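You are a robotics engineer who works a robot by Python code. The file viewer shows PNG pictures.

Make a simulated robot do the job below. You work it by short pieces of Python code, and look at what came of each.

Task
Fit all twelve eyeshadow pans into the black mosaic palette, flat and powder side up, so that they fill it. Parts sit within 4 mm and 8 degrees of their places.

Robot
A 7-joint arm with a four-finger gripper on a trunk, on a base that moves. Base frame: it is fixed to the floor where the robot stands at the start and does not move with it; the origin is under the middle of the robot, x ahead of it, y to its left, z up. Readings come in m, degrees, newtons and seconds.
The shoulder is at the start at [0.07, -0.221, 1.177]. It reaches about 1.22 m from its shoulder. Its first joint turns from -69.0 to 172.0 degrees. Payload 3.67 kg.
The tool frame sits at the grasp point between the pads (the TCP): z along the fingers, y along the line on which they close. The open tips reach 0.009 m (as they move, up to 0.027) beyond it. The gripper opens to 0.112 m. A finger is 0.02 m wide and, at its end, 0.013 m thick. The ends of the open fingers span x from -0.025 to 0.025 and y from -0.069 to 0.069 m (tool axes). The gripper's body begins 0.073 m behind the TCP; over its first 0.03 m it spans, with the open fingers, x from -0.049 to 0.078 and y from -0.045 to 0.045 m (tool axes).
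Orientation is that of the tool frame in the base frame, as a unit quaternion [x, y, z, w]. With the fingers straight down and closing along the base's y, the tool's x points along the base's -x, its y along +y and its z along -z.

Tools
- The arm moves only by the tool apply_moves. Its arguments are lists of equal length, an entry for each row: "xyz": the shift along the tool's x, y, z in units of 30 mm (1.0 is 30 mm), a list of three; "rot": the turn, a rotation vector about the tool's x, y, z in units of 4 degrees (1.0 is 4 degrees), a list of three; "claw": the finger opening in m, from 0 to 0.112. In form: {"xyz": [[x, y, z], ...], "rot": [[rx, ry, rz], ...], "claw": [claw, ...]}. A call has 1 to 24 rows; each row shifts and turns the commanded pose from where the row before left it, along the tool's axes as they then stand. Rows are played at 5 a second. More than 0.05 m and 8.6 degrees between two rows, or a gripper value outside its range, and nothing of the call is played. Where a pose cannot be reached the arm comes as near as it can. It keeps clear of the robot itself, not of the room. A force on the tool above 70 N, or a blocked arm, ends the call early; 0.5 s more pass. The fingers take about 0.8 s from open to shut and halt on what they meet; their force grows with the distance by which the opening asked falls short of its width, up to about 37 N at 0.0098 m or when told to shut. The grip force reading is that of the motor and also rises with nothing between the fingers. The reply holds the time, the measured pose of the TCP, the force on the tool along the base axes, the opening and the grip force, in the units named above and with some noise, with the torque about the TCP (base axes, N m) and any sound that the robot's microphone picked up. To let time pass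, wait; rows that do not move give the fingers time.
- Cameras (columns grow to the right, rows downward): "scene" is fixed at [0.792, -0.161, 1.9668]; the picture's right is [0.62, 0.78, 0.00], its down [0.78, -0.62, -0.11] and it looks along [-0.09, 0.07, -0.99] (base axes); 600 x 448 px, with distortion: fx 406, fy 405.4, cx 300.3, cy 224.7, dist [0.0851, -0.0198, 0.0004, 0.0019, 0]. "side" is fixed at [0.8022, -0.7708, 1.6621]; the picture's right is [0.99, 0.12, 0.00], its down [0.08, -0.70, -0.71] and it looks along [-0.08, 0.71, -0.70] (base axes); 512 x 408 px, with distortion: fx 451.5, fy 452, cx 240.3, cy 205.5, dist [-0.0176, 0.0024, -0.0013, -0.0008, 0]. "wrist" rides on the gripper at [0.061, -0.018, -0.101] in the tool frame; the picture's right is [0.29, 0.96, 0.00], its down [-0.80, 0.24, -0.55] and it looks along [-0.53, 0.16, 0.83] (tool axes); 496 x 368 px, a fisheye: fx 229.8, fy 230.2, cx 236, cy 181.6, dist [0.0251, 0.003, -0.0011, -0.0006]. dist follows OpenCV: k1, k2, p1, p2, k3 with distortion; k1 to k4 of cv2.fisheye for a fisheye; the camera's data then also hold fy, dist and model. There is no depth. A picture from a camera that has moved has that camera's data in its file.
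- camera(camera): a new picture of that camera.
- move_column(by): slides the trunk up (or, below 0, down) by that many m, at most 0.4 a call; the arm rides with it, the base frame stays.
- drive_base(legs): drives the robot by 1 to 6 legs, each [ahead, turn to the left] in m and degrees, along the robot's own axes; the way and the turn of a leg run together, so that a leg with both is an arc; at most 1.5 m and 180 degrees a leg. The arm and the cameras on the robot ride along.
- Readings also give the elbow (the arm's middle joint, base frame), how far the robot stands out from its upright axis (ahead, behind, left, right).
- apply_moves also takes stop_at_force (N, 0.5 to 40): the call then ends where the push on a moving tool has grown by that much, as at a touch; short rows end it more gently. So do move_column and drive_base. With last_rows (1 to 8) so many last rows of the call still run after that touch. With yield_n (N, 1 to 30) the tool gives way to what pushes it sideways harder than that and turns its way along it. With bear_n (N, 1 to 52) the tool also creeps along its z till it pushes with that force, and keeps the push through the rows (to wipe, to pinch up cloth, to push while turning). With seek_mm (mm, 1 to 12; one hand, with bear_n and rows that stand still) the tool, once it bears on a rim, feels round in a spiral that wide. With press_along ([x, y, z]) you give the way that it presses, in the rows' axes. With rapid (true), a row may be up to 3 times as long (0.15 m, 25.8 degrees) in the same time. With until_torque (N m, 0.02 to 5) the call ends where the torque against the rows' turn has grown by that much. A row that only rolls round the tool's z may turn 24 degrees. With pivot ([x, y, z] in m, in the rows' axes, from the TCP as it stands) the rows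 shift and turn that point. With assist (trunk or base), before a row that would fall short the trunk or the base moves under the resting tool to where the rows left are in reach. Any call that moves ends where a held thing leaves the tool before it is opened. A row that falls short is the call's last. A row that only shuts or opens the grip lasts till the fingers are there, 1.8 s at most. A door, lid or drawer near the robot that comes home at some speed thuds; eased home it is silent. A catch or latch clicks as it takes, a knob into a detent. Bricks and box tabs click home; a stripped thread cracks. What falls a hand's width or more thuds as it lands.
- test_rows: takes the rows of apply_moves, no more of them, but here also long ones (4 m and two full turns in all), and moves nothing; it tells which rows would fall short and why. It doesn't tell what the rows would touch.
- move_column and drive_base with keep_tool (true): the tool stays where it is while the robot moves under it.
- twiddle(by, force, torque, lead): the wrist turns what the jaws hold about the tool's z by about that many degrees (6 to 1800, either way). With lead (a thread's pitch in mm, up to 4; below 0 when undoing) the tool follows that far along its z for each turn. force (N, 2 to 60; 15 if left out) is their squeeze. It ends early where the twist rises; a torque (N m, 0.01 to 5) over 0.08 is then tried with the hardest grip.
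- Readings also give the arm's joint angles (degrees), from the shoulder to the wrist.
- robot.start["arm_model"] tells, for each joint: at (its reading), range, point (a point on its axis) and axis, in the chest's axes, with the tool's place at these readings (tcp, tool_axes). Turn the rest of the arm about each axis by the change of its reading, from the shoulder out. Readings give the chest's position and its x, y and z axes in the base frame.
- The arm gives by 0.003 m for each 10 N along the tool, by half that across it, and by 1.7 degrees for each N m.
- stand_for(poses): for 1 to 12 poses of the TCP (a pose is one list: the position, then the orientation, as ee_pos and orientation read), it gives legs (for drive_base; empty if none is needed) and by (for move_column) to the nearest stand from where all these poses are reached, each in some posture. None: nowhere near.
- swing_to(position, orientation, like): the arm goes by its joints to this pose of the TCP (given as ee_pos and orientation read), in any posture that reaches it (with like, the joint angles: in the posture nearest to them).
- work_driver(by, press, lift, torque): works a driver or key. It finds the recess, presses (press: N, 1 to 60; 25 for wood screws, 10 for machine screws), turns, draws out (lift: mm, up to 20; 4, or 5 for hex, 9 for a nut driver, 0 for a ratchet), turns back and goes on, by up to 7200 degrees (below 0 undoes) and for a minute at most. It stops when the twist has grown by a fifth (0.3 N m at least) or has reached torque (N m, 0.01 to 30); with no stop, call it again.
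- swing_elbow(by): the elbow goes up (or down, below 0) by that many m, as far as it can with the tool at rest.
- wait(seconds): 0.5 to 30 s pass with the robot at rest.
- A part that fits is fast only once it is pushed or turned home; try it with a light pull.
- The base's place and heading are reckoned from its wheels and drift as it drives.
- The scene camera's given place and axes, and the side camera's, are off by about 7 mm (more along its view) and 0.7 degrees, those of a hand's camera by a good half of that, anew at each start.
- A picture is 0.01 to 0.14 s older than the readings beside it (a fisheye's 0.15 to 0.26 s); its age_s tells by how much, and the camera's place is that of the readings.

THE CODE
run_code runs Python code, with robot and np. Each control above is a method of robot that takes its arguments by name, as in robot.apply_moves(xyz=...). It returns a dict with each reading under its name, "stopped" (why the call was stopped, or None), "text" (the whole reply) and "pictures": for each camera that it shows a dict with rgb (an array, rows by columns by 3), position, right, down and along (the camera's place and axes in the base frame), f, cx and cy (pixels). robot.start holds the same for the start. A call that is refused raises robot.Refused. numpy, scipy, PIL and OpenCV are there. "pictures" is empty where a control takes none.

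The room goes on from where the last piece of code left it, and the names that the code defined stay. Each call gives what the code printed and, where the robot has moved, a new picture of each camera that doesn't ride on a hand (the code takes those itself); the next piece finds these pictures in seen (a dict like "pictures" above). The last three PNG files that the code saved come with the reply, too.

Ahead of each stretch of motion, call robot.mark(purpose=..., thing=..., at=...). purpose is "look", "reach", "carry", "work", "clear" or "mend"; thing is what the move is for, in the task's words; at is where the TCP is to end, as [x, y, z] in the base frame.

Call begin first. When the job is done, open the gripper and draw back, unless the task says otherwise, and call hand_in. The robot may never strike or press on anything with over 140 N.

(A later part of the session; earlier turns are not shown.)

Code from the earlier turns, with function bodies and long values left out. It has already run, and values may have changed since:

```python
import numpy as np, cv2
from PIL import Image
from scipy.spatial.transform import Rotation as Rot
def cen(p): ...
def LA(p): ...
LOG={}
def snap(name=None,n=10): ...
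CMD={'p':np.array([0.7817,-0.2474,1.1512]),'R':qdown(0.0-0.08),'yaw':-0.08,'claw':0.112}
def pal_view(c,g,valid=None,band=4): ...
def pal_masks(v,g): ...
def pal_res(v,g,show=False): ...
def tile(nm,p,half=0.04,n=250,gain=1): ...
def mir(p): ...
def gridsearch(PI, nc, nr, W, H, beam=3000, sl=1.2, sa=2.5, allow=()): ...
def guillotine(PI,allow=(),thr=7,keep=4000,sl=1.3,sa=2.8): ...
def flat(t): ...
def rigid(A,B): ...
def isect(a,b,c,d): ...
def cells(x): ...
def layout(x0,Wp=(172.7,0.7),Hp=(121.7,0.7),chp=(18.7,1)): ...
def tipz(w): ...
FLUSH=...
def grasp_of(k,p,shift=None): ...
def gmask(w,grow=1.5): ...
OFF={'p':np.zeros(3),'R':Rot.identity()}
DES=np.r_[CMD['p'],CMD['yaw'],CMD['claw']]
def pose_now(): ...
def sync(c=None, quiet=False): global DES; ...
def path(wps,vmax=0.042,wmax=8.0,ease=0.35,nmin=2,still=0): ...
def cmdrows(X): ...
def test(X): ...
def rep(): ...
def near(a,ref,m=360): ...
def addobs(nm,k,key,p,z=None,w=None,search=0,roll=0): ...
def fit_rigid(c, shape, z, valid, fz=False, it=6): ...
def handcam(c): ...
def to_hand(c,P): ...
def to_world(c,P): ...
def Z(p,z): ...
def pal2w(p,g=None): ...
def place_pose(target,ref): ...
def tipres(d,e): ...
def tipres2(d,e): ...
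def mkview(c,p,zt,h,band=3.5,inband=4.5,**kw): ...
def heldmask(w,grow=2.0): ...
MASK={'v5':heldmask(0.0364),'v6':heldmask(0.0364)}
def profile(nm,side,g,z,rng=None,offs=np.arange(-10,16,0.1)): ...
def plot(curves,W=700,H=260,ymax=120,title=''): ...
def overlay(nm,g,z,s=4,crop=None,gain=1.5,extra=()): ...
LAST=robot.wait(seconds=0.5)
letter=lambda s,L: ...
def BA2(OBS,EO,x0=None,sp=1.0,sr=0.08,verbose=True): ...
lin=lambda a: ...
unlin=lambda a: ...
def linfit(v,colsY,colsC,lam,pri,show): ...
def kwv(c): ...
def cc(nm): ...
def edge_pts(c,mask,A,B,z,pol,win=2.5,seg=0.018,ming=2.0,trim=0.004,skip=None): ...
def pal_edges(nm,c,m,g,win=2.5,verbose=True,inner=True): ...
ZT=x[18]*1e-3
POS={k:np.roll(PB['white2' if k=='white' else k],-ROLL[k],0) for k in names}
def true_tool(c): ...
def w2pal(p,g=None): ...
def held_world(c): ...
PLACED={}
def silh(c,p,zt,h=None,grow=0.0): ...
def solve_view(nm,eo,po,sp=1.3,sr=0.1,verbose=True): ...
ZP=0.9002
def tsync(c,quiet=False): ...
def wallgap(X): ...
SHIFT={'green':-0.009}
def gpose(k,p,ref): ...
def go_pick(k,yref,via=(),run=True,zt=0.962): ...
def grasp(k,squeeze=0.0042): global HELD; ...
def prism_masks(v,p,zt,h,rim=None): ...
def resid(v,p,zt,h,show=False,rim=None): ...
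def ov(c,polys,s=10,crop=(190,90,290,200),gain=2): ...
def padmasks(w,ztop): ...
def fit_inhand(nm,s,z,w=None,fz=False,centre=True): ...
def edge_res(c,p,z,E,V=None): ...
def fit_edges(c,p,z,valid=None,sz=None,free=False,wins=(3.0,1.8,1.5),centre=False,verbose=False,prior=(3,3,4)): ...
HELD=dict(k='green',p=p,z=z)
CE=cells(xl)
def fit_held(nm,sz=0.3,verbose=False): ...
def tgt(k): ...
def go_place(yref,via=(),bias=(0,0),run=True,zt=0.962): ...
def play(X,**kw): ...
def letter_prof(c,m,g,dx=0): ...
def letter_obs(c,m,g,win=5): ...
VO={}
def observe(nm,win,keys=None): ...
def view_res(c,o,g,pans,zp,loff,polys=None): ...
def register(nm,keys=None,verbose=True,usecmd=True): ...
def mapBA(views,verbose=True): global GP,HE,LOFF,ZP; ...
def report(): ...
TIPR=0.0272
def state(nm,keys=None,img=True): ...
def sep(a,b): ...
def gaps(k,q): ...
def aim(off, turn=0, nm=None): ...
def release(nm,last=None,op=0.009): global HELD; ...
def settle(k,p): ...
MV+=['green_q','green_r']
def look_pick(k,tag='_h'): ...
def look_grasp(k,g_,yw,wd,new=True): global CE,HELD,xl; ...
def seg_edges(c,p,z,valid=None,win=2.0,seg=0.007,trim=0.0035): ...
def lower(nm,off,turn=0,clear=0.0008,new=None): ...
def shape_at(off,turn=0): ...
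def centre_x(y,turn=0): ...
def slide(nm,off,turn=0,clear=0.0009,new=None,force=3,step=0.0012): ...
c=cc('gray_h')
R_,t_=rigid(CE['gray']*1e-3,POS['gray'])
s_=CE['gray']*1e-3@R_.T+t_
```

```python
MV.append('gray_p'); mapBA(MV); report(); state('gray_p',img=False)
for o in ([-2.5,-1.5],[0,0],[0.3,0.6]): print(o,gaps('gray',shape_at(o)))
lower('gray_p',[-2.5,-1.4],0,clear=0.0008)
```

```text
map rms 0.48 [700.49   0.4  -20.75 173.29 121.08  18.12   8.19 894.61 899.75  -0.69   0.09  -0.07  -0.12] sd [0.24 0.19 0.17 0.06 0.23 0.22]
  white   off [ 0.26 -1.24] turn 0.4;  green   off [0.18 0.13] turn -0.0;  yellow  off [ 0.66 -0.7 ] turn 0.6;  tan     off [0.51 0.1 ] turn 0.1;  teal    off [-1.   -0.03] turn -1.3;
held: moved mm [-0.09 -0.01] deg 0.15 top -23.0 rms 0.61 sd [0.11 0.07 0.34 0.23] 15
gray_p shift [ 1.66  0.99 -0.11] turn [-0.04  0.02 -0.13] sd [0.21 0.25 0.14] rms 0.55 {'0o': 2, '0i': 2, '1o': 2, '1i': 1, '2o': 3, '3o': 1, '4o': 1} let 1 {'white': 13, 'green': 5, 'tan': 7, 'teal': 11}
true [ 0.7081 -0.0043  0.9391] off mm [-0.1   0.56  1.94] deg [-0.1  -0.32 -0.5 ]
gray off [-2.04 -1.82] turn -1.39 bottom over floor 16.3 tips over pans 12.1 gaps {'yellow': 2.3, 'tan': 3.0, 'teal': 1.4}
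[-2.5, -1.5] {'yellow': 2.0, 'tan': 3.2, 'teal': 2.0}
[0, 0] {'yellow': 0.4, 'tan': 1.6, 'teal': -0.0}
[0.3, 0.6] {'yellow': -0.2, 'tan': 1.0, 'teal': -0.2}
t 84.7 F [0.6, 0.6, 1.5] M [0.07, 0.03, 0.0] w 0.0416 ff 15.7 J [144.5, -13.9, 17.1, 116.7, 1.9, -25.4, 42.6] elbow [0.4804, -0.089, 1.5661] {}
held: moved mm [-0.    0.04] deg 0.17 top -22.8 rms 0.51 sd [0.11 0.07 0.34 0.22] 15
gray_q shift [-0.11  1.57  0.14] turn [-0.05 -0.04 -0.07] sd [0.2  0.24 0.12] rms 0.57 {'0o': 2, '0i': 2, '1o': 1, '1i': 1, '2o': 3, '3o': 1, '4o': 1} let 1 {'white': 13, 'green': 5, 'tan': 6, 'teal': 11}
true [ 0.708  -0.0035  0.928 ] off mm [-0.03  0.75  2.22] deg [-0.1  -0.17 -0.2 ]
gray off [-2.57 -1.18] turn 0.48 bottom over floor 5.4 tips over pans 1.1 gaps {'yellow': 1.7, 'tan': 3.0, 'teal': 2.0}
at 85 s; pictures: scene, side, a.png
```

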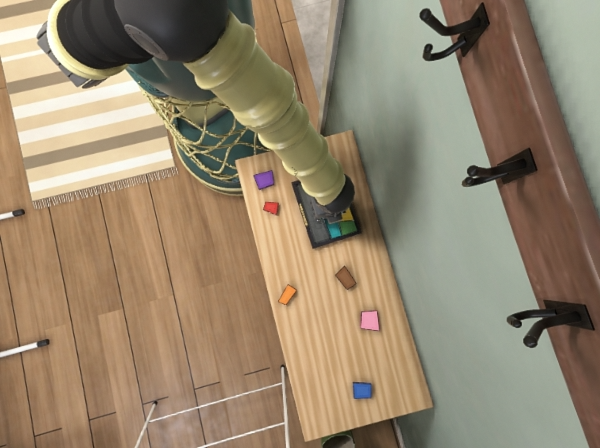

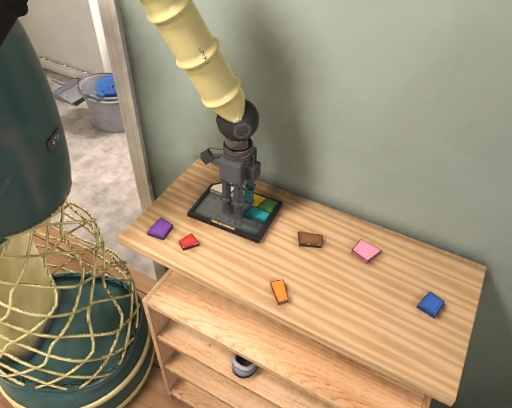

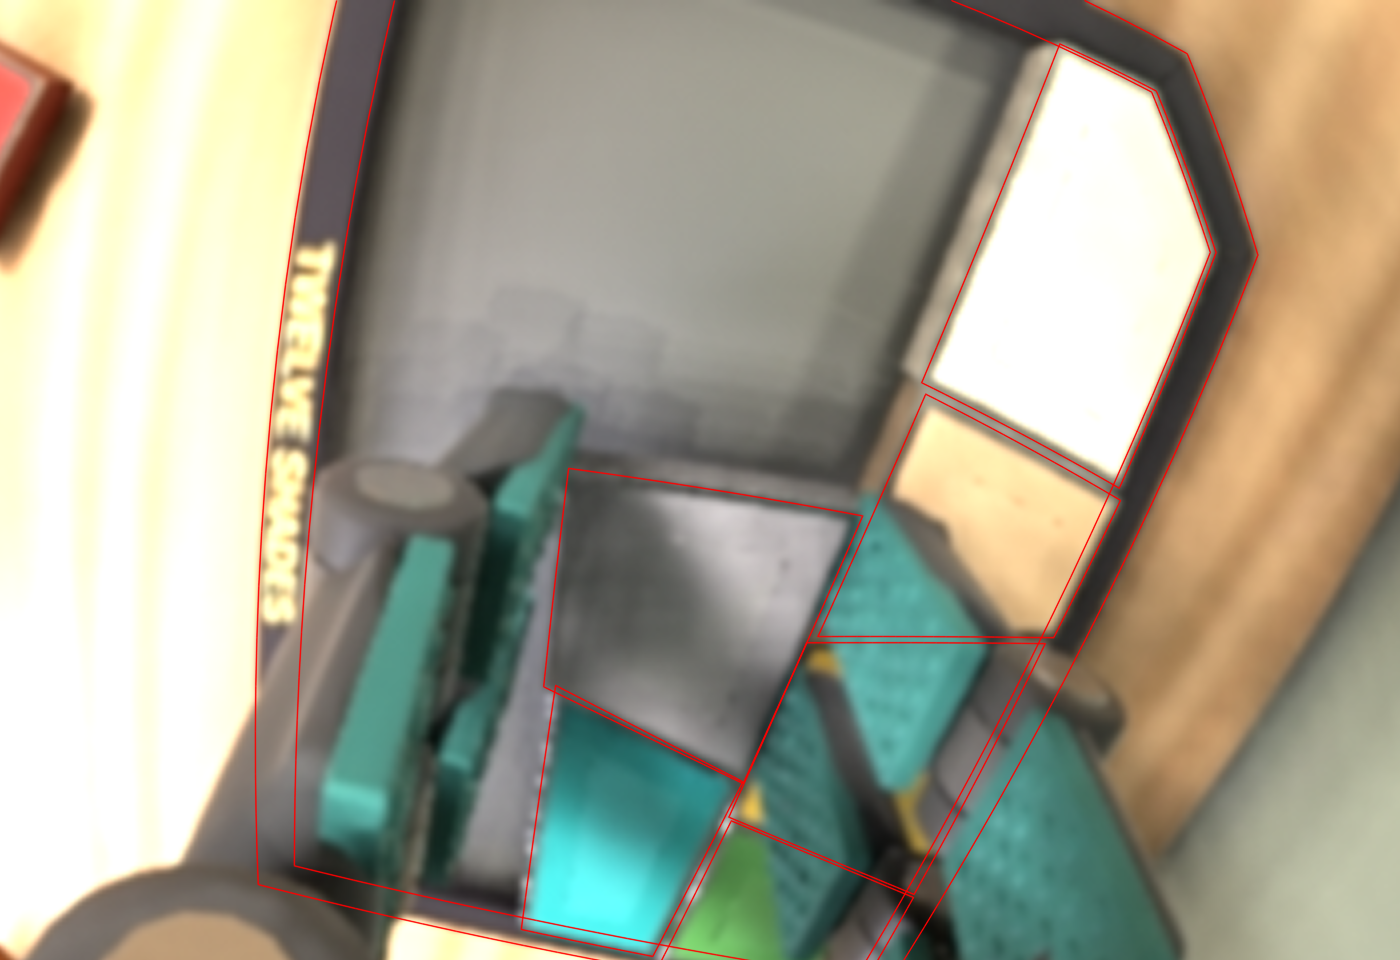

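```python
MV.append('gray_q'); slide('gray_q',[0.6,0.9],0,clear=0.0003)
```

```text
STOPPED: stopped in row 3: the force on the tool changed by as much as was asked; the commanded pose now lies on the row's line, as far along as the tool got
t 85.8 F [0.0, -0.1, 1.4] M [0.03, 0.01, -0.01] w 0.0416 ff 16.6 J [144.5, -13.9, 17.1, 116.7, 1.9, -25.4, 42.6] elbow [0.482, -0.0859, 1.5661] {}
held: moved mm [-0.05 -0.  ] deg 0.03 top -22.8 rms 0.44 sd [0.11 0.07 0.33 0.22] 15
gray_r shift [0.11 1.64 0.24] turn [-0.06 -0.02 -0.07] sd [0.2  0.23 0.12] rms 0.51 {'0o': 2, '0i': 2, '1o': 1, '1i': 1, '2o': 3, '3o': 1, '4o': 1} let 1 {'white': 13, 'green': 5, 'tan': 6, 'teal': 11}
true [ 0.7083 -0.0036  0.928 ] off mm [-1.55  0.27  2.61] deg [-0.11 -0.17  0.01]
gray off [-2.29 -1.12] turn 0.47 bottom over floor 5.5 tips over pans 1.1 gaps {'yellow': 1.7, 'tan': 2.9, 'teal': 1.8}
at 86 s; pictures: scene, side, a.png
```

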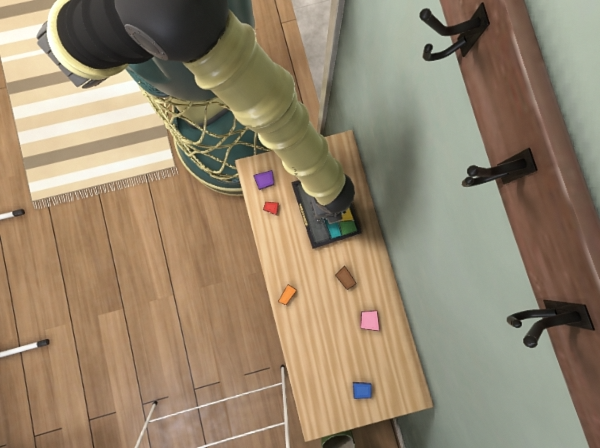

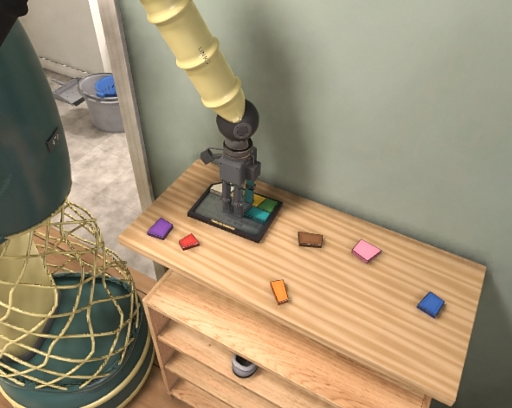

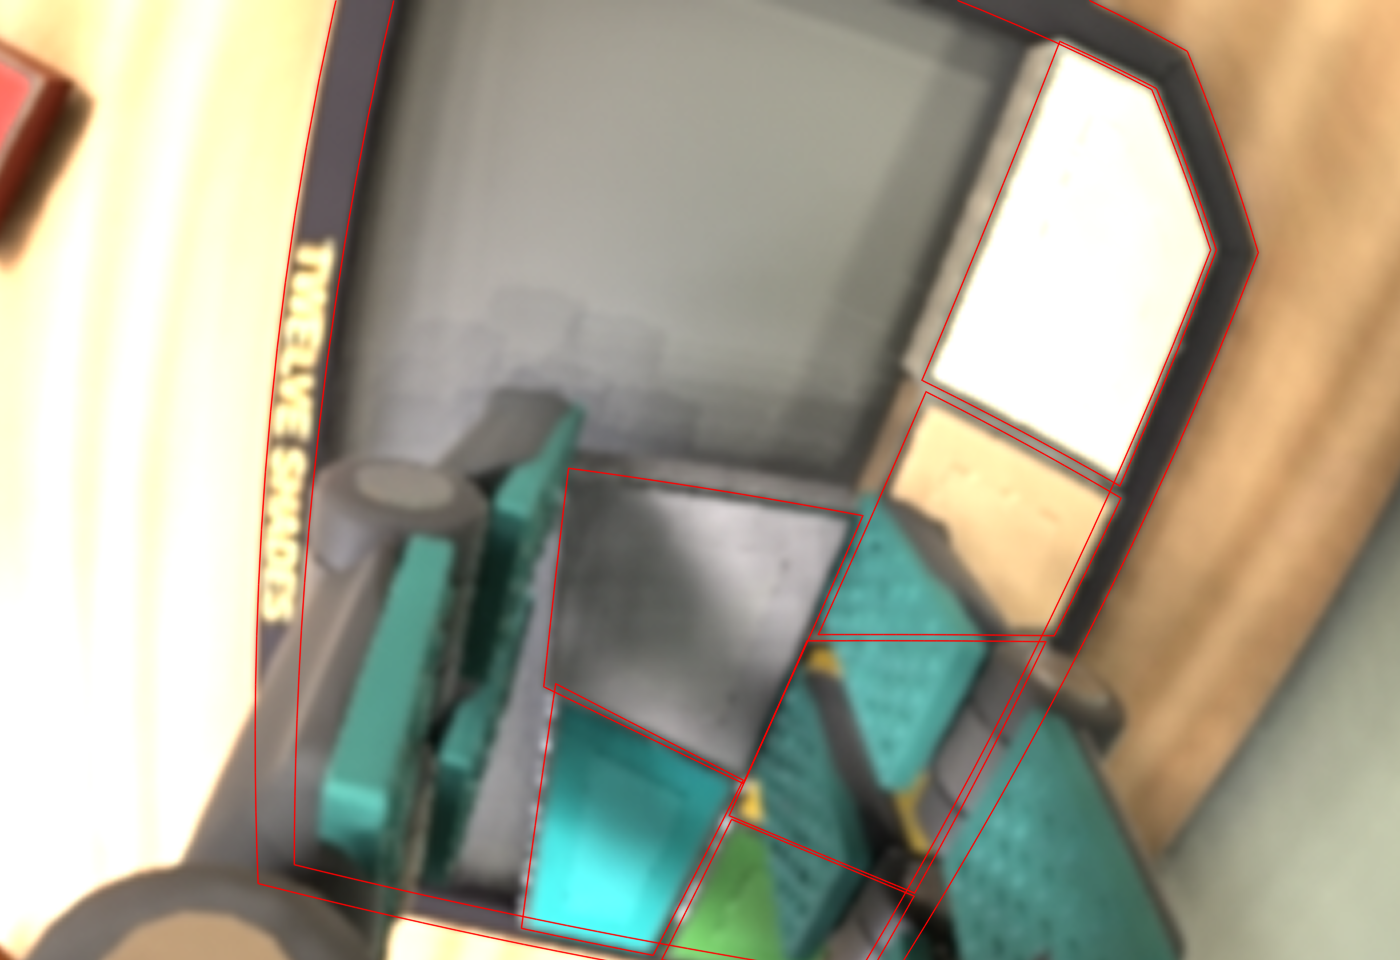

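```python
print(OFF,CMD,DES,LAST['ee_pos'])
for n in ['teal_p','teal_q','teal_r','teal_s','gray_p','gray_q','gray_r','tan_p','tan_q','tan_r','tan_s']:
    if n in LOG:
        r=LOG[n]['read']; print(n,true_tool(cc(n))[0].round(4),r['ee_pos'],r['gripper_width'],r.get('force'))
```

```text
{'p': array([-0.00155353,  0.00027368,  0.0026107 ]), 'R': Rotation.from_matrix(array([[1., 0., 0.],
                            [0., 1., 0.],
                            [0., 0., 1.]]))} {'p': array([ 0.70983794, -0.00387264,  0.92542613]), 'R': Rotation.from_matrix(array([[-0.92323986,  0.38422409,  0.        ],
                            [ 0.38422409,  0.92323986,  0.        ],
                            [ 0.        ,  0.        , -1.        ]])), 'yaw': np.float64(20.0), 'claw': np.float64(0.05)} [  0.70828441  -0.00359896   0.92803683 -22.59557932   0.03651344] [0.7082, -0.0042, 0.9268]
teal_p [ 0.7542 -0.0165  0.9395] [0.7542, -0.0165, 0.938] 0.0344 None
teal_q [ 0.7563 -0.019   0.9281] [0.7543, -0.0189, 0.9259] 0.0344 None
teal_r [ 0.757  -0.0178  0.9281] [0.757, -0.0171, 0.9272] 0.0344 None
teal_s [ 0.7577 -0.017   0.9276] [0.7569, -0.0167, 0.9268] 0.0431 None
gray_p [ 0.7081 -0.0043  0.9391] [0.7052, -0.0041, 0.9377] 0.0416 None
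gray_q [ 0.708  -0.0035  0.928 ] [0.708, -0.0042, 0.9268] 0.0416 None
gray_r [ 0.7083 -0.0036  0.928 ] [0.7082, -0.0042, 0.9268] 0.0416 None
tan_p [0.7018 0.0417 0.9416] [0.7016, 0.0426, 0.9393] 0.038 None
tan_q [0.7024 0.0375 0.9286] [0.7015, 0.0388, 0.926] 0.038 None
tan_r [0.7034 0.0428 0.9276] [0.7029, 0.0442, 0.9264] 0.038 None
tan_s [0.7027 0.0437 0.9274] [0.7024, 0.0446, 0.9261] 0.0473 None
at 86 s; pictures: none, as the robot has not moved
```

```python
OFF['p']=np.array([-0.03,0.75,2.0])*1e-3; CMD['p']=DES[:3]-np.array([-0.03,0.75,2.25])*1e-3; DES[2]-=0.00025
DES[3]+=0.2; CMD['R']=Rot.from_euler('z',0.2,degrees=True)*CMD['R']
def slide(nm,off,turn=0,clear=0.0016,new=None,force=3,step=0.0012):
    k=HELD['k']; t,yp=aim(off,turn,nm); p0=DES.copy(); e=np.r_[t,ZP+TIPR+clear]; n=max(2,int(np.ceil(np.linalg.norm(e-p0[:3])/step)))
    X=np.array([[*(p0[:3]+(e-p0[:3])*f),p0[3]+(yp-p0[3])*f,p0[4]] for f in list(np.arange(1,n+1)/n)+[1]])
    if e[2]>p0[2]: X[:,2]=e[2]
    robot.mark(purpose='carry',thing=k+' eyeshadow pan',at=list(e)); play(X,stop_at_force=force); rep(); new=new or k+'_r'; snap(new,16); state(new)
slide('gray_r',[0.6,0.9],0,clear=0.0017,new='gray_r2')
```

```text
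t 87.0 F [-0.5, -1.2, 0.8] M [0.02, -0.04, 0.01] w 0.0416 ff 17.4 J [144.4, -13.9, 17.0, 116.3, 2.1, -25.7, 42.9] elbow [0.4811, -0.0866, 1.5642] {}
held: moved mm [0.   0.02] deg 0.28 top -22.8 rms 0.46 sd [0.11 0.07 0.34 0.22] 15
gray_r2 shift [2.21 1.36 0.83] turn [-0.08  0.03 -0.07] sd [0.2  0.23 0.13] rms 0.60 {'0o': 2, '0i': 2, '1o': 1, '1i': 1, '2o': 3, '3o': 1} let 1 {'white': 13, 'green': 5, 'tan': 7, 'teal': 11}
true [ 0.7112 -0.0031  0.928 ] off mm [-0.52  0.4   1.38] deg [ 0.   -0.18 -0.23]
gray off [0.25 0.48] turn 0.25 bottom over floor 5.5 tips over pans 1.1 gaps {'yellow': -0.1, 'tan': 1.2, 'teal': -0.2}
at 87 s; pictures: scene, side, a.png
```

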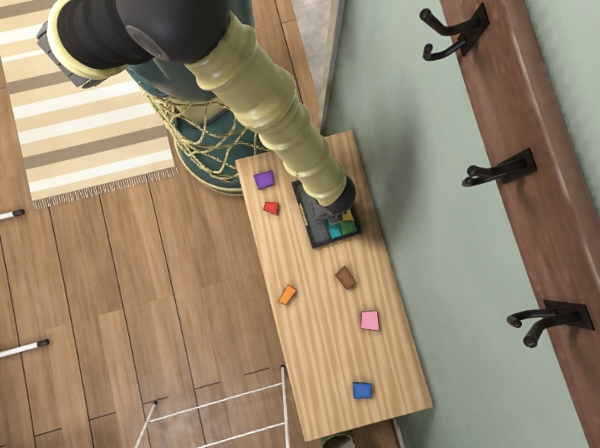

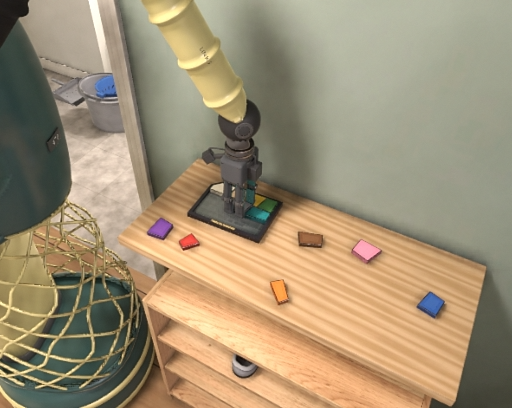

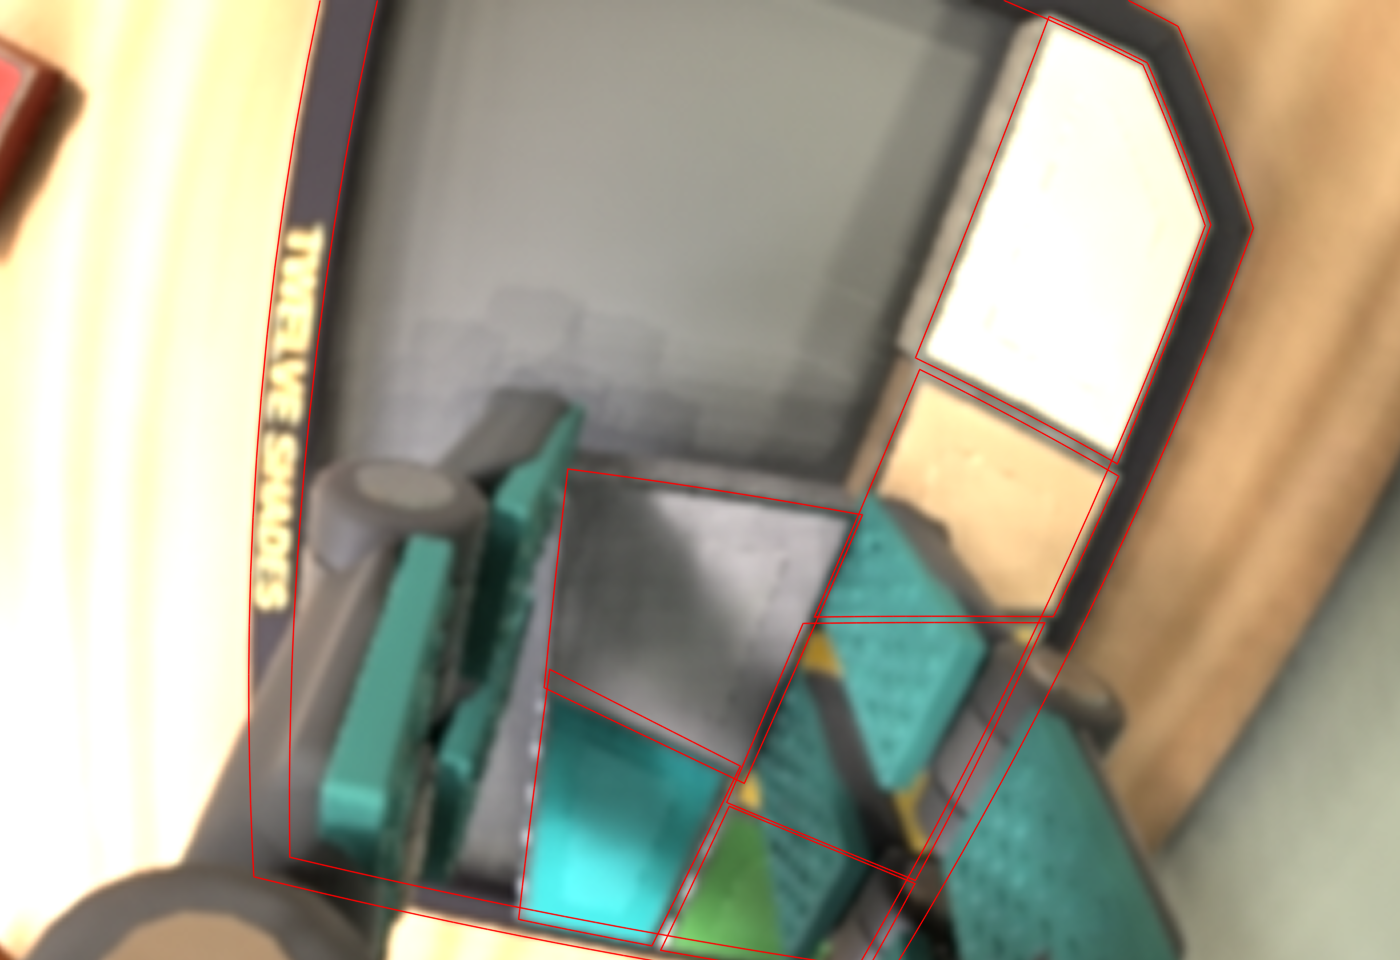

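```python
def refresh(nm,ks,apply=False,thr=0.3):
    # refit the pans ks in view nm, with the view registered on the palette and the other pans
    keep=[k for k in PLACED if k not in ks]; register(nm,keep); c=cc(nm); out={}
    for k in ks:
        p=PLACED[k]; q,z,E,e,sd=fit_edges(c,p,ZP,MASK[nm],wins=(2.5,1.8,1.5),prior=(0.8,0.8,1.0)); R,t=rigid(p,q); d=w2pal(cen(q))-w2pal(cen(p)); a=np.degrees(np.arctan2(R[1,0],R[0,0]))
        print(' ',k,'moved',d.round(2),'%.2f deg'%a,'rms %.2f'%e,'n',len(E),'edges',sorted(set(x['i'] for x in E)),'sd',sd[:3].round(2)); out[k]=q
        if apply and (np.linalg.norm(d)>thr or abs(a)>0.5):
            PLACED[k]=q
            for n in VO: VO[n]['pans'].pop(k,None)
    register(nm,verbose=False); return out
release('gray_r2'); refresh('gray_s',['teal','yellow'])
```

```text
t 88.0 F [0.2, 0.5, 0.8] M [0.03, -0.04, 0.0] w 0.05 ff 0.0 J [144.4, -13.9, 16.9, 116.2, 2.1, -25.7, 42.8] elbow [0.4811, -0.0866, 1.5642] {}
gray_s shift [2.29 1.25 0.73] turn [-0.06  0.05 -0.09] sd [0.2  0.23 0.13] rms 0.73 {'0o': 2, '0i': 2, '1o': 1, '1i': 1, '2o': 3, '3o': 1} let 1 {'white': 13, 'green': 6, 'yellow': 4, 'tan': 8, 'teal': 14}
gray top height off seat 0.4 (sd 0.3) rms 0.70 17
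  moved on release [-0.85 -0.35] -0.92 deg rms 0.73
map rms 0.50 [700.5    0.53 -20.75 173.34 121.11  18.23   8.2  894.6  899.84  -0.63   0.09  -0.07  -0.14] sd [0.22 0.18 0.15 0.06 0.22 0.22]
  white   off [ 0.3  -1.33] turn 0.5;  green   off [0.18 0.15] turn -0.0;  yellow  off [ 0.67 -0.72] turn 0.6;  tan     off [0.56 0.05] turn 0.2;  teal    off [-0.82 -0.02] turn -1.3;  gray    off [-0.54  0.12] turn -0.6;
{'yellow': 0.3, 'tan': 1.2, 'teal': 0.8}
true [ 0.7116 -0.0032  0.9281] off mm [-0.14  0.25  1.45] deg [ 0.07 -0.14 -0.24]
gray_s shift [2.17 1.38 0.84] turn [-0.07 -0.02 -0.07] sd [0.18 0.22 0.12] rms 0.50 {'0o': 2, '0i': 2, '1o': 3, '1i': 1, '2o': 3, '3o': 1} let 1 {'white': 13, 'green': 6, 'tan': 8, 'gray': 12}
  teal moved [ 0.56 -0.05] 0.35 deg rms 0.73 n 18 edges [0, 1, 2, 3] sd [0.11 0.08 0.37]
  yellow moved [0.05 0.6 ] -0.34 deg rms 0.14 n 5 edges [2, 3] sd [0.19 0.12 0.57]
at 88 s; pictures: scene, side, a.png
```

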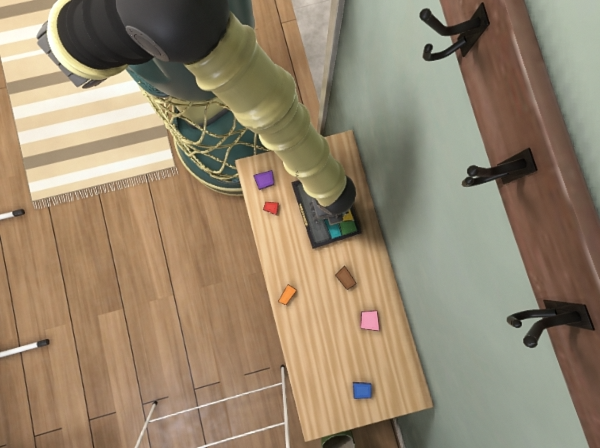

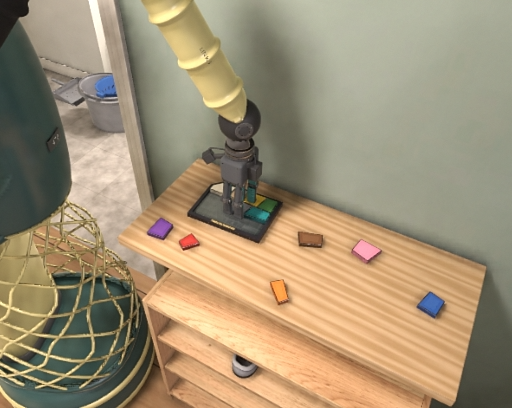

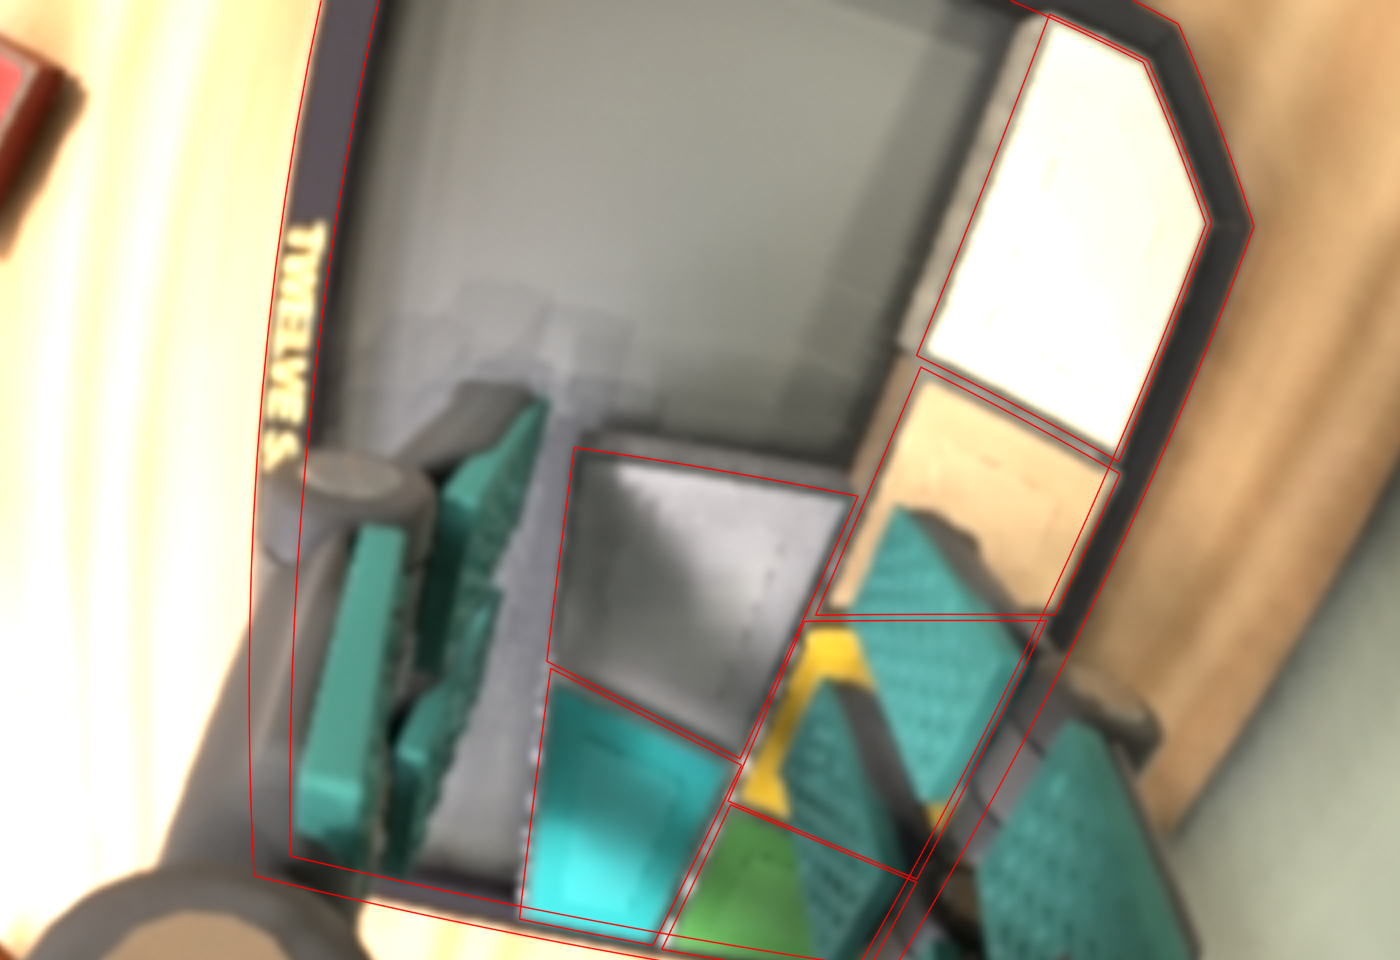

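```python
refresh('gray_s',['teal','yellow'],apply=True); mapBA(MV); report()
print(FLUSH,SHIFT)
go_pick('orange',-68)
```

```text
gray_s shift [2.17 1.38 0.84] turn [-0.07 -0.02 -0.07] sd [0.18 0.22 0.12] rms 0.50 {'0o': 2, '0i': 2, '1o': 3, '1i': 1, '2o': 3, '3o': 1} let 1 {'white': 13, 'green': 6, 'tan': 8, 'gray': 12}
  teal moved [ 0.56 -0.05] 0.35 deg rms 0.73 n 18 edges [0, 1, 2, 3] sd [0.11 0.08 0.37]
  yellow moved [0.05 0.6 ] -0.34 deg rms 0.14 n 5 edges [2, 3] sd [0.19 0.12 0.57]
map rms 0.45 [700.39   0.37 -20.77 172.93 120.86  18.24   8.17 894.75 899.94  -0.64   0.07  -0.07  -0.11] sd [0.24 0.19 0.15 0.06 0.23 0.22]
  white   off [ 0.45 -1.44] turn 0.5;  green   off [0.04 0.06] turn 0.0;  yellow  off [ 0.7  -0.18] turn 0.2;  tan     off [ 0.67 -0.02] turn 0.2;  teal    off [-0.31 -0.07] turn -0.9;  gray    off [-0.43  0.1 ] turn -0.6;
{'white': 0, 'tan': 2, 'yellow': 0, 'green': 2, 'orange': 1, 'pink': 2, 'gray': 0, 'teal': 2, 'brown': 2, 'red': 0, 'purple': 2, 'blue': 0} {'green': -0.009}
orange rows 9 yaw -23 -> -68 wall 0.079 every row is in reach
t 90.1 F [-0.4, 0.0, 0.7] M [0.03, 0.0, -0.02] w 0.0435 ff 0.1 J [138.7, -5.4, -4.5, 107.0, 13.2, -32.4, 57.6] elbow [0.534, -0.175, 1.5387] {}
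height: by command -0.8, by size 0.0, used -0.2 mm | moved [ 0.1 -0. ] -0.1 rms 0.36 17
seen  [29.  53.4 23.4 49.9] [ 86.1  87.3  83.9 102.7]
slot  [29.3 52.9 23.3 49.4] [ 86.4  86.6  84.8 102.2]
true [ 0.8165 -0.223   0.9357] off mm [-2.04 -0.95  1.69] deg [ 0.05 -0.25 -0.54]
at 90 s; pictures: scene, side, a.png
```

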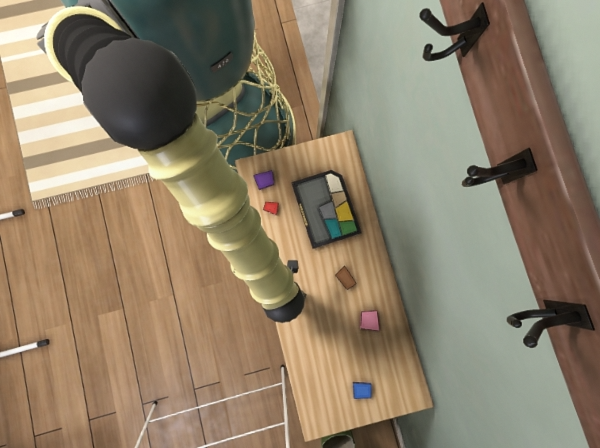

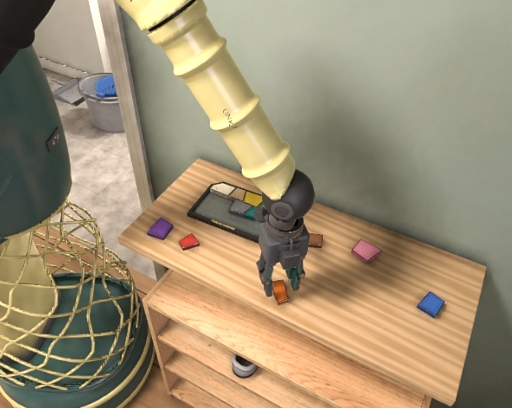

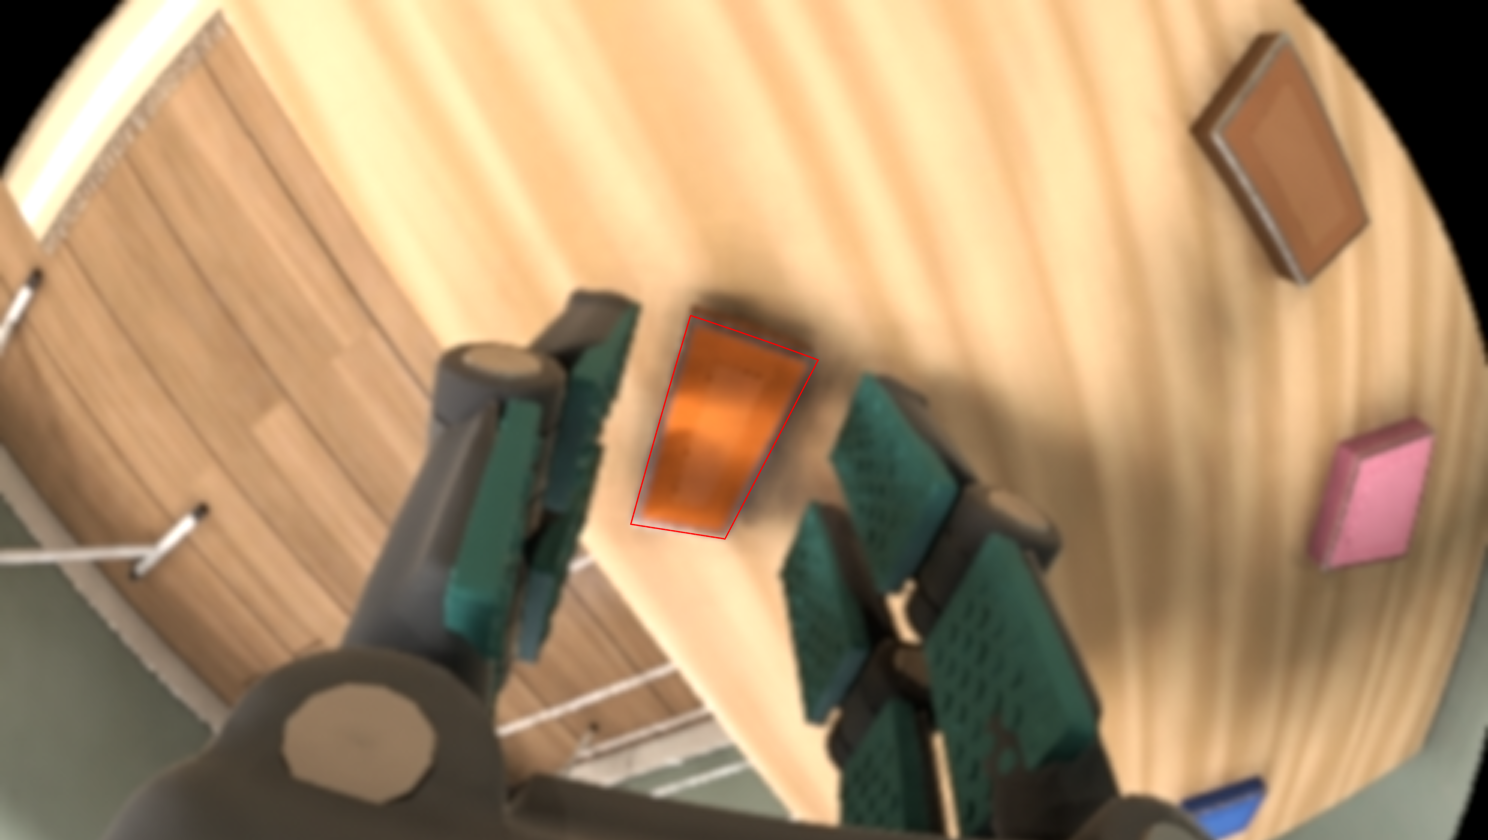

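```python
GZ=0.0238
grasp('orange'); print(TIPR+HELD['z'], LAST['finger_force']); go_place(-111,bias=(1.5,-3),run=False)
```

```text
t 92.3 F [0.7, 0.1, 0.1] M [0.01, 0.0, -0.03] w 0.0291 ff 12.6 J [136.7, -5.4, -4.3, 106.6, 13.6, -30.9, 57.7] elbow [0.5449, -0.1748, 1.528] {}
width seen 29.0 read 29.1
held: moved mm [ 0.11 -0.16] deg 0.42 top -24.0 rms 0.34 sd [0.22 0.16 0.37 0.56] 11
depth 3.2 y [ 14.1 -14.8 -14.4   8.7]
layout rms 0.38 [173.   120.77  18.04   0.62   0.76  86.56  76.34  32.1   48.26  58.23  84.36 142.69  53.19  95.4  132.71  30.5   74.73 125.    24.45  78.7  114.85  51.89
  88.16 133.18  58.72  83.34 137.86]
0.003218858072246828 12.6
orange rows 11 yaw -69 -> -111 wall 0.05 every row is in reach
at 92 s; pictures: scene, side, b.png
```

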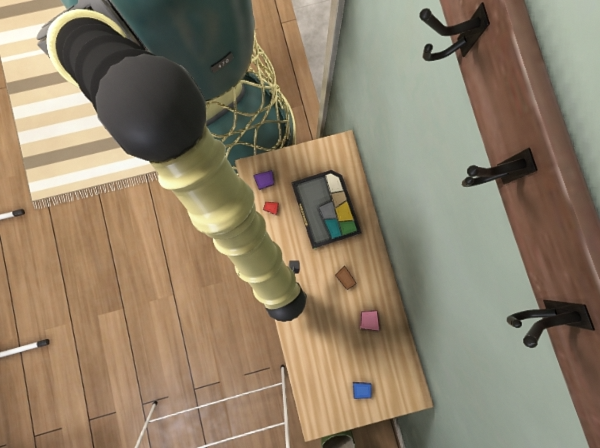

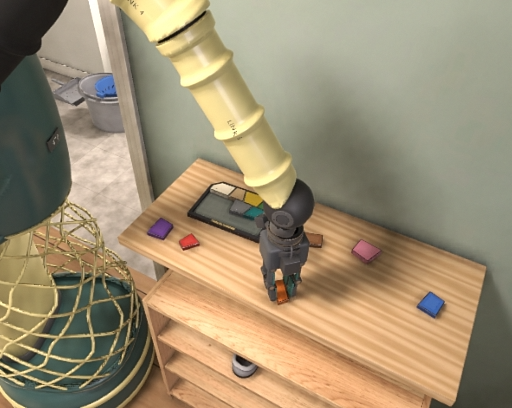

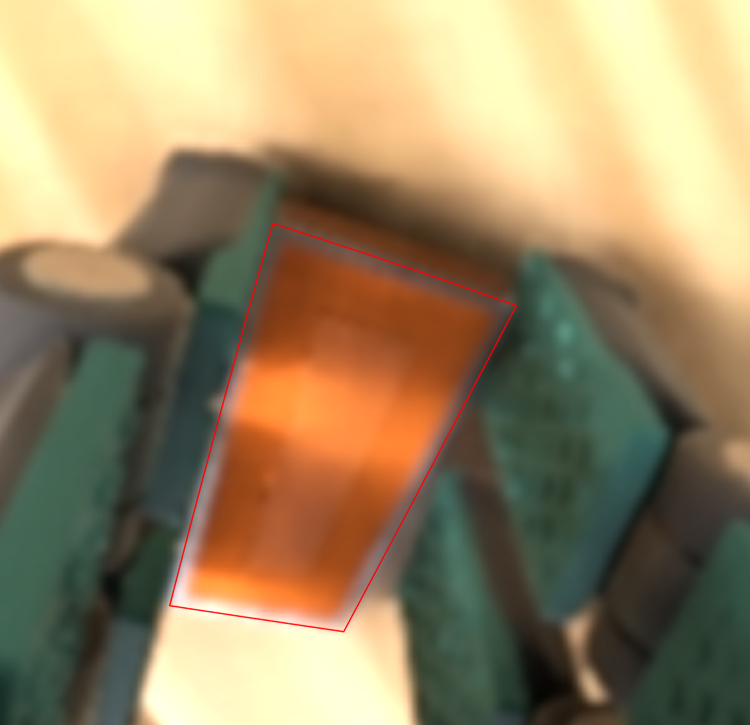

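```python
go_place(-111,bias=(2,-3.5)); state('orange_p')
```

```text
orange rows 11 yaw -69 -> -111 wall 0.051 every row is in reach
t 96.1 F [0.7, 0.2, 0.2] M [-0.01, 0.01, 0.03] w 0.0291 ff 12.1 J [149.2, -14.3, 24.0, 123.7, -2.6, -22.5, 141.7] elbow [0.4483, -0.0791, 1.5889] {}
held: moved mm [ 0.14 -0.11] deg -0.36 top -24.1 rms 0.34 sd [0.12 0.08 0.28 0.24] 11
orange_p shift [0.54 0.23 0.55] turn [0.04 0.08 0.  ] sd [0.19 0.23 0.23] rms 0.55 {'0o': 3, '0i': 2, '1o': 1, '1i': 1} let 0 {'white': 12, 'green': 11, 'yellow': 14, 'tan': 11, 'teal': 13, 'gray': 6}
true [0.6379 0.0273 0.9397] off mm [-0.59 -0.03  1.19] deg [ 0.01 -0.21 -0.17]
orange off [ 2.98 -2.25] turn -0.53 bottom over floor 15.6 tips over pans 12.6 gaps {'L': 3.4, 'white': 1.6}
at 96 s; pictures: scene, side, a.png
```

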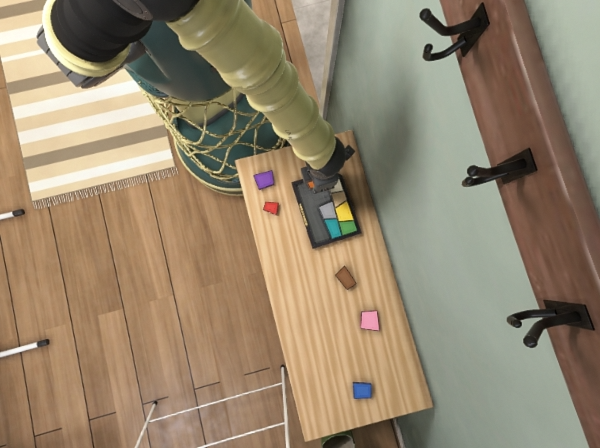

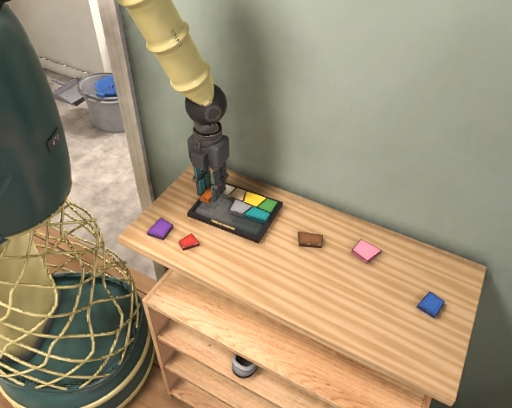

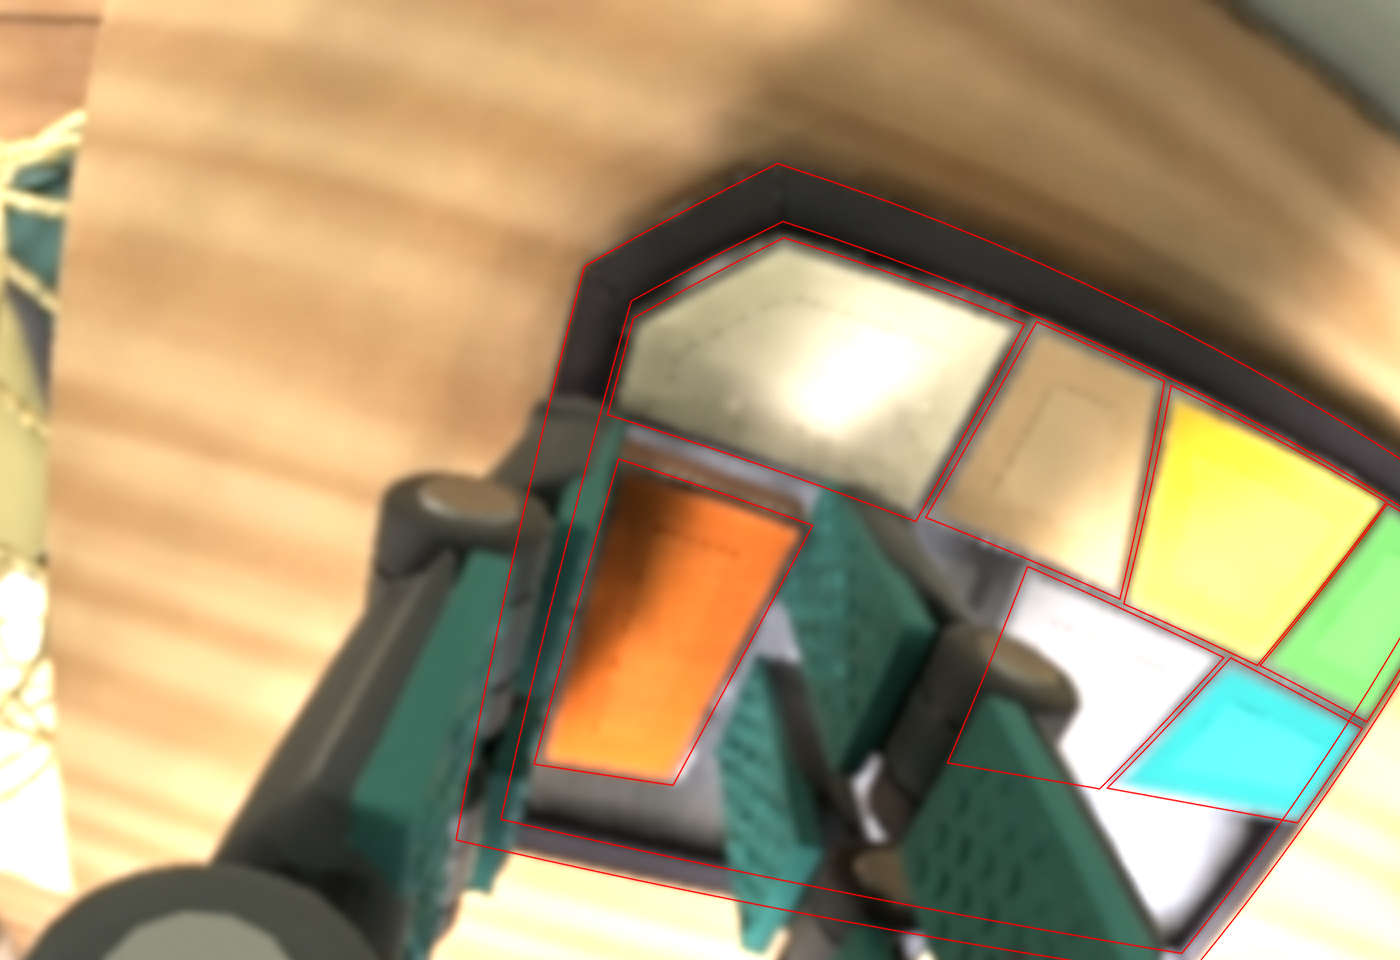

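```python
MV.append('orange_p'); mapBA(MV); report(); state('orange_p',img=False)
for o in ([1.5,-2.6],[0,0],[-0.2,0.9]): print(o,gaps('orange',shape_at(o)))
lower('orange_p',[1.5,-2.6],0,clear=0.0018)
```

```text
map rms 0.45 [700.37   0.31 -20.76 172.99 120.91  18.25   8.17 894.72 899.95  -0.62   0.08  -0.08  -0.13] sd [0.24 0.18 0.15 0.06 0.22 0.22]
  white   off [ 0.28 -1.37] turn 0.5;  green   off [0.2  0.13] turn 0.0;  yellow  off [ 0.89 -0.16] turn 0.5;  tan     off [0.61 0.06] turn 0.1;  teal    off [-0.14 -0.1 ] turn -0.8;  gray    off [-0.27  0.2 ] turn -0.6;
held: moved mm [ 0.02 -0.  ] deg 0.02 top -24.2 rms 0.33 sd [0.12 0.08 0.28 0.23] 11
orange_p shift [0.56 0.16 0.63] turn [ 0.04  0.07 -0.  ] sd [0.19 0.23 0.22] rms 0.48 {'0o': 3, '0i': 2, '1o': 1, '1i': 1} let 0 {'white': 12, 'green': 11, 'yellow': 14, 'tan': 11, 'teal': 13, 'gray': 6}
true [0.6379 0.0273 0.9398] off mm [-0.59 -0.1   1.26] deg [ 0.01 -0.23 -0.18]
orange off [ 3.   -2.27] turn -0.53 bottom over floor 15.6 tips over pans 12.6 gaps {'L': 3.4, 'white': 1.6}
[1.5, -2.6] {'L': 2.2, 'white': 2.2}
[0, 0] {'L': 0.7, 'white': -0.3}
[-0.2, 0.9] {'L': 0.5, 'white': -1.2}
t 98.0 F [-0.4, -0.5, -0.5] M [-0.02, -0.02, -0.01] w 0.0291 ff 12.2 J [147.7, -14.0, 24.3, 123.8, -5.5, -21.4, 143.9] elbow [0.4593, -0.0818, 1.583] {}
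held: moved mm [0.04 0.02] deg -0.05 top -24.3 rms 0.30 sd [0.12 0.09 0.28 0.23] 11
orange_q shift [ 1.55 -0.58  1.42] turn [0.01 0.06 0.02] sd [0.17 0.22 0.22] rms 0.44 {'0o': 3, '0i': 2, '1o': 1, '1i': 1} let 0 {'white': 9, 'green': 11, 'yellow': 14, 'tan': 11, 'teal': 13, 'gray': 6}
true [0.6369 0.0273 0.9304] off mm [-0.03 -0.28  2.71] deg [-0.08 -0.16 -0.13]
orange off [ 2.11 -2.69] turn 0.00 bottom over floor 6.1 tips over pans 3.2 gaps {'L': 2.8, 'white': 2.2}
at 98 s; pictures: scene, side, a.png
```

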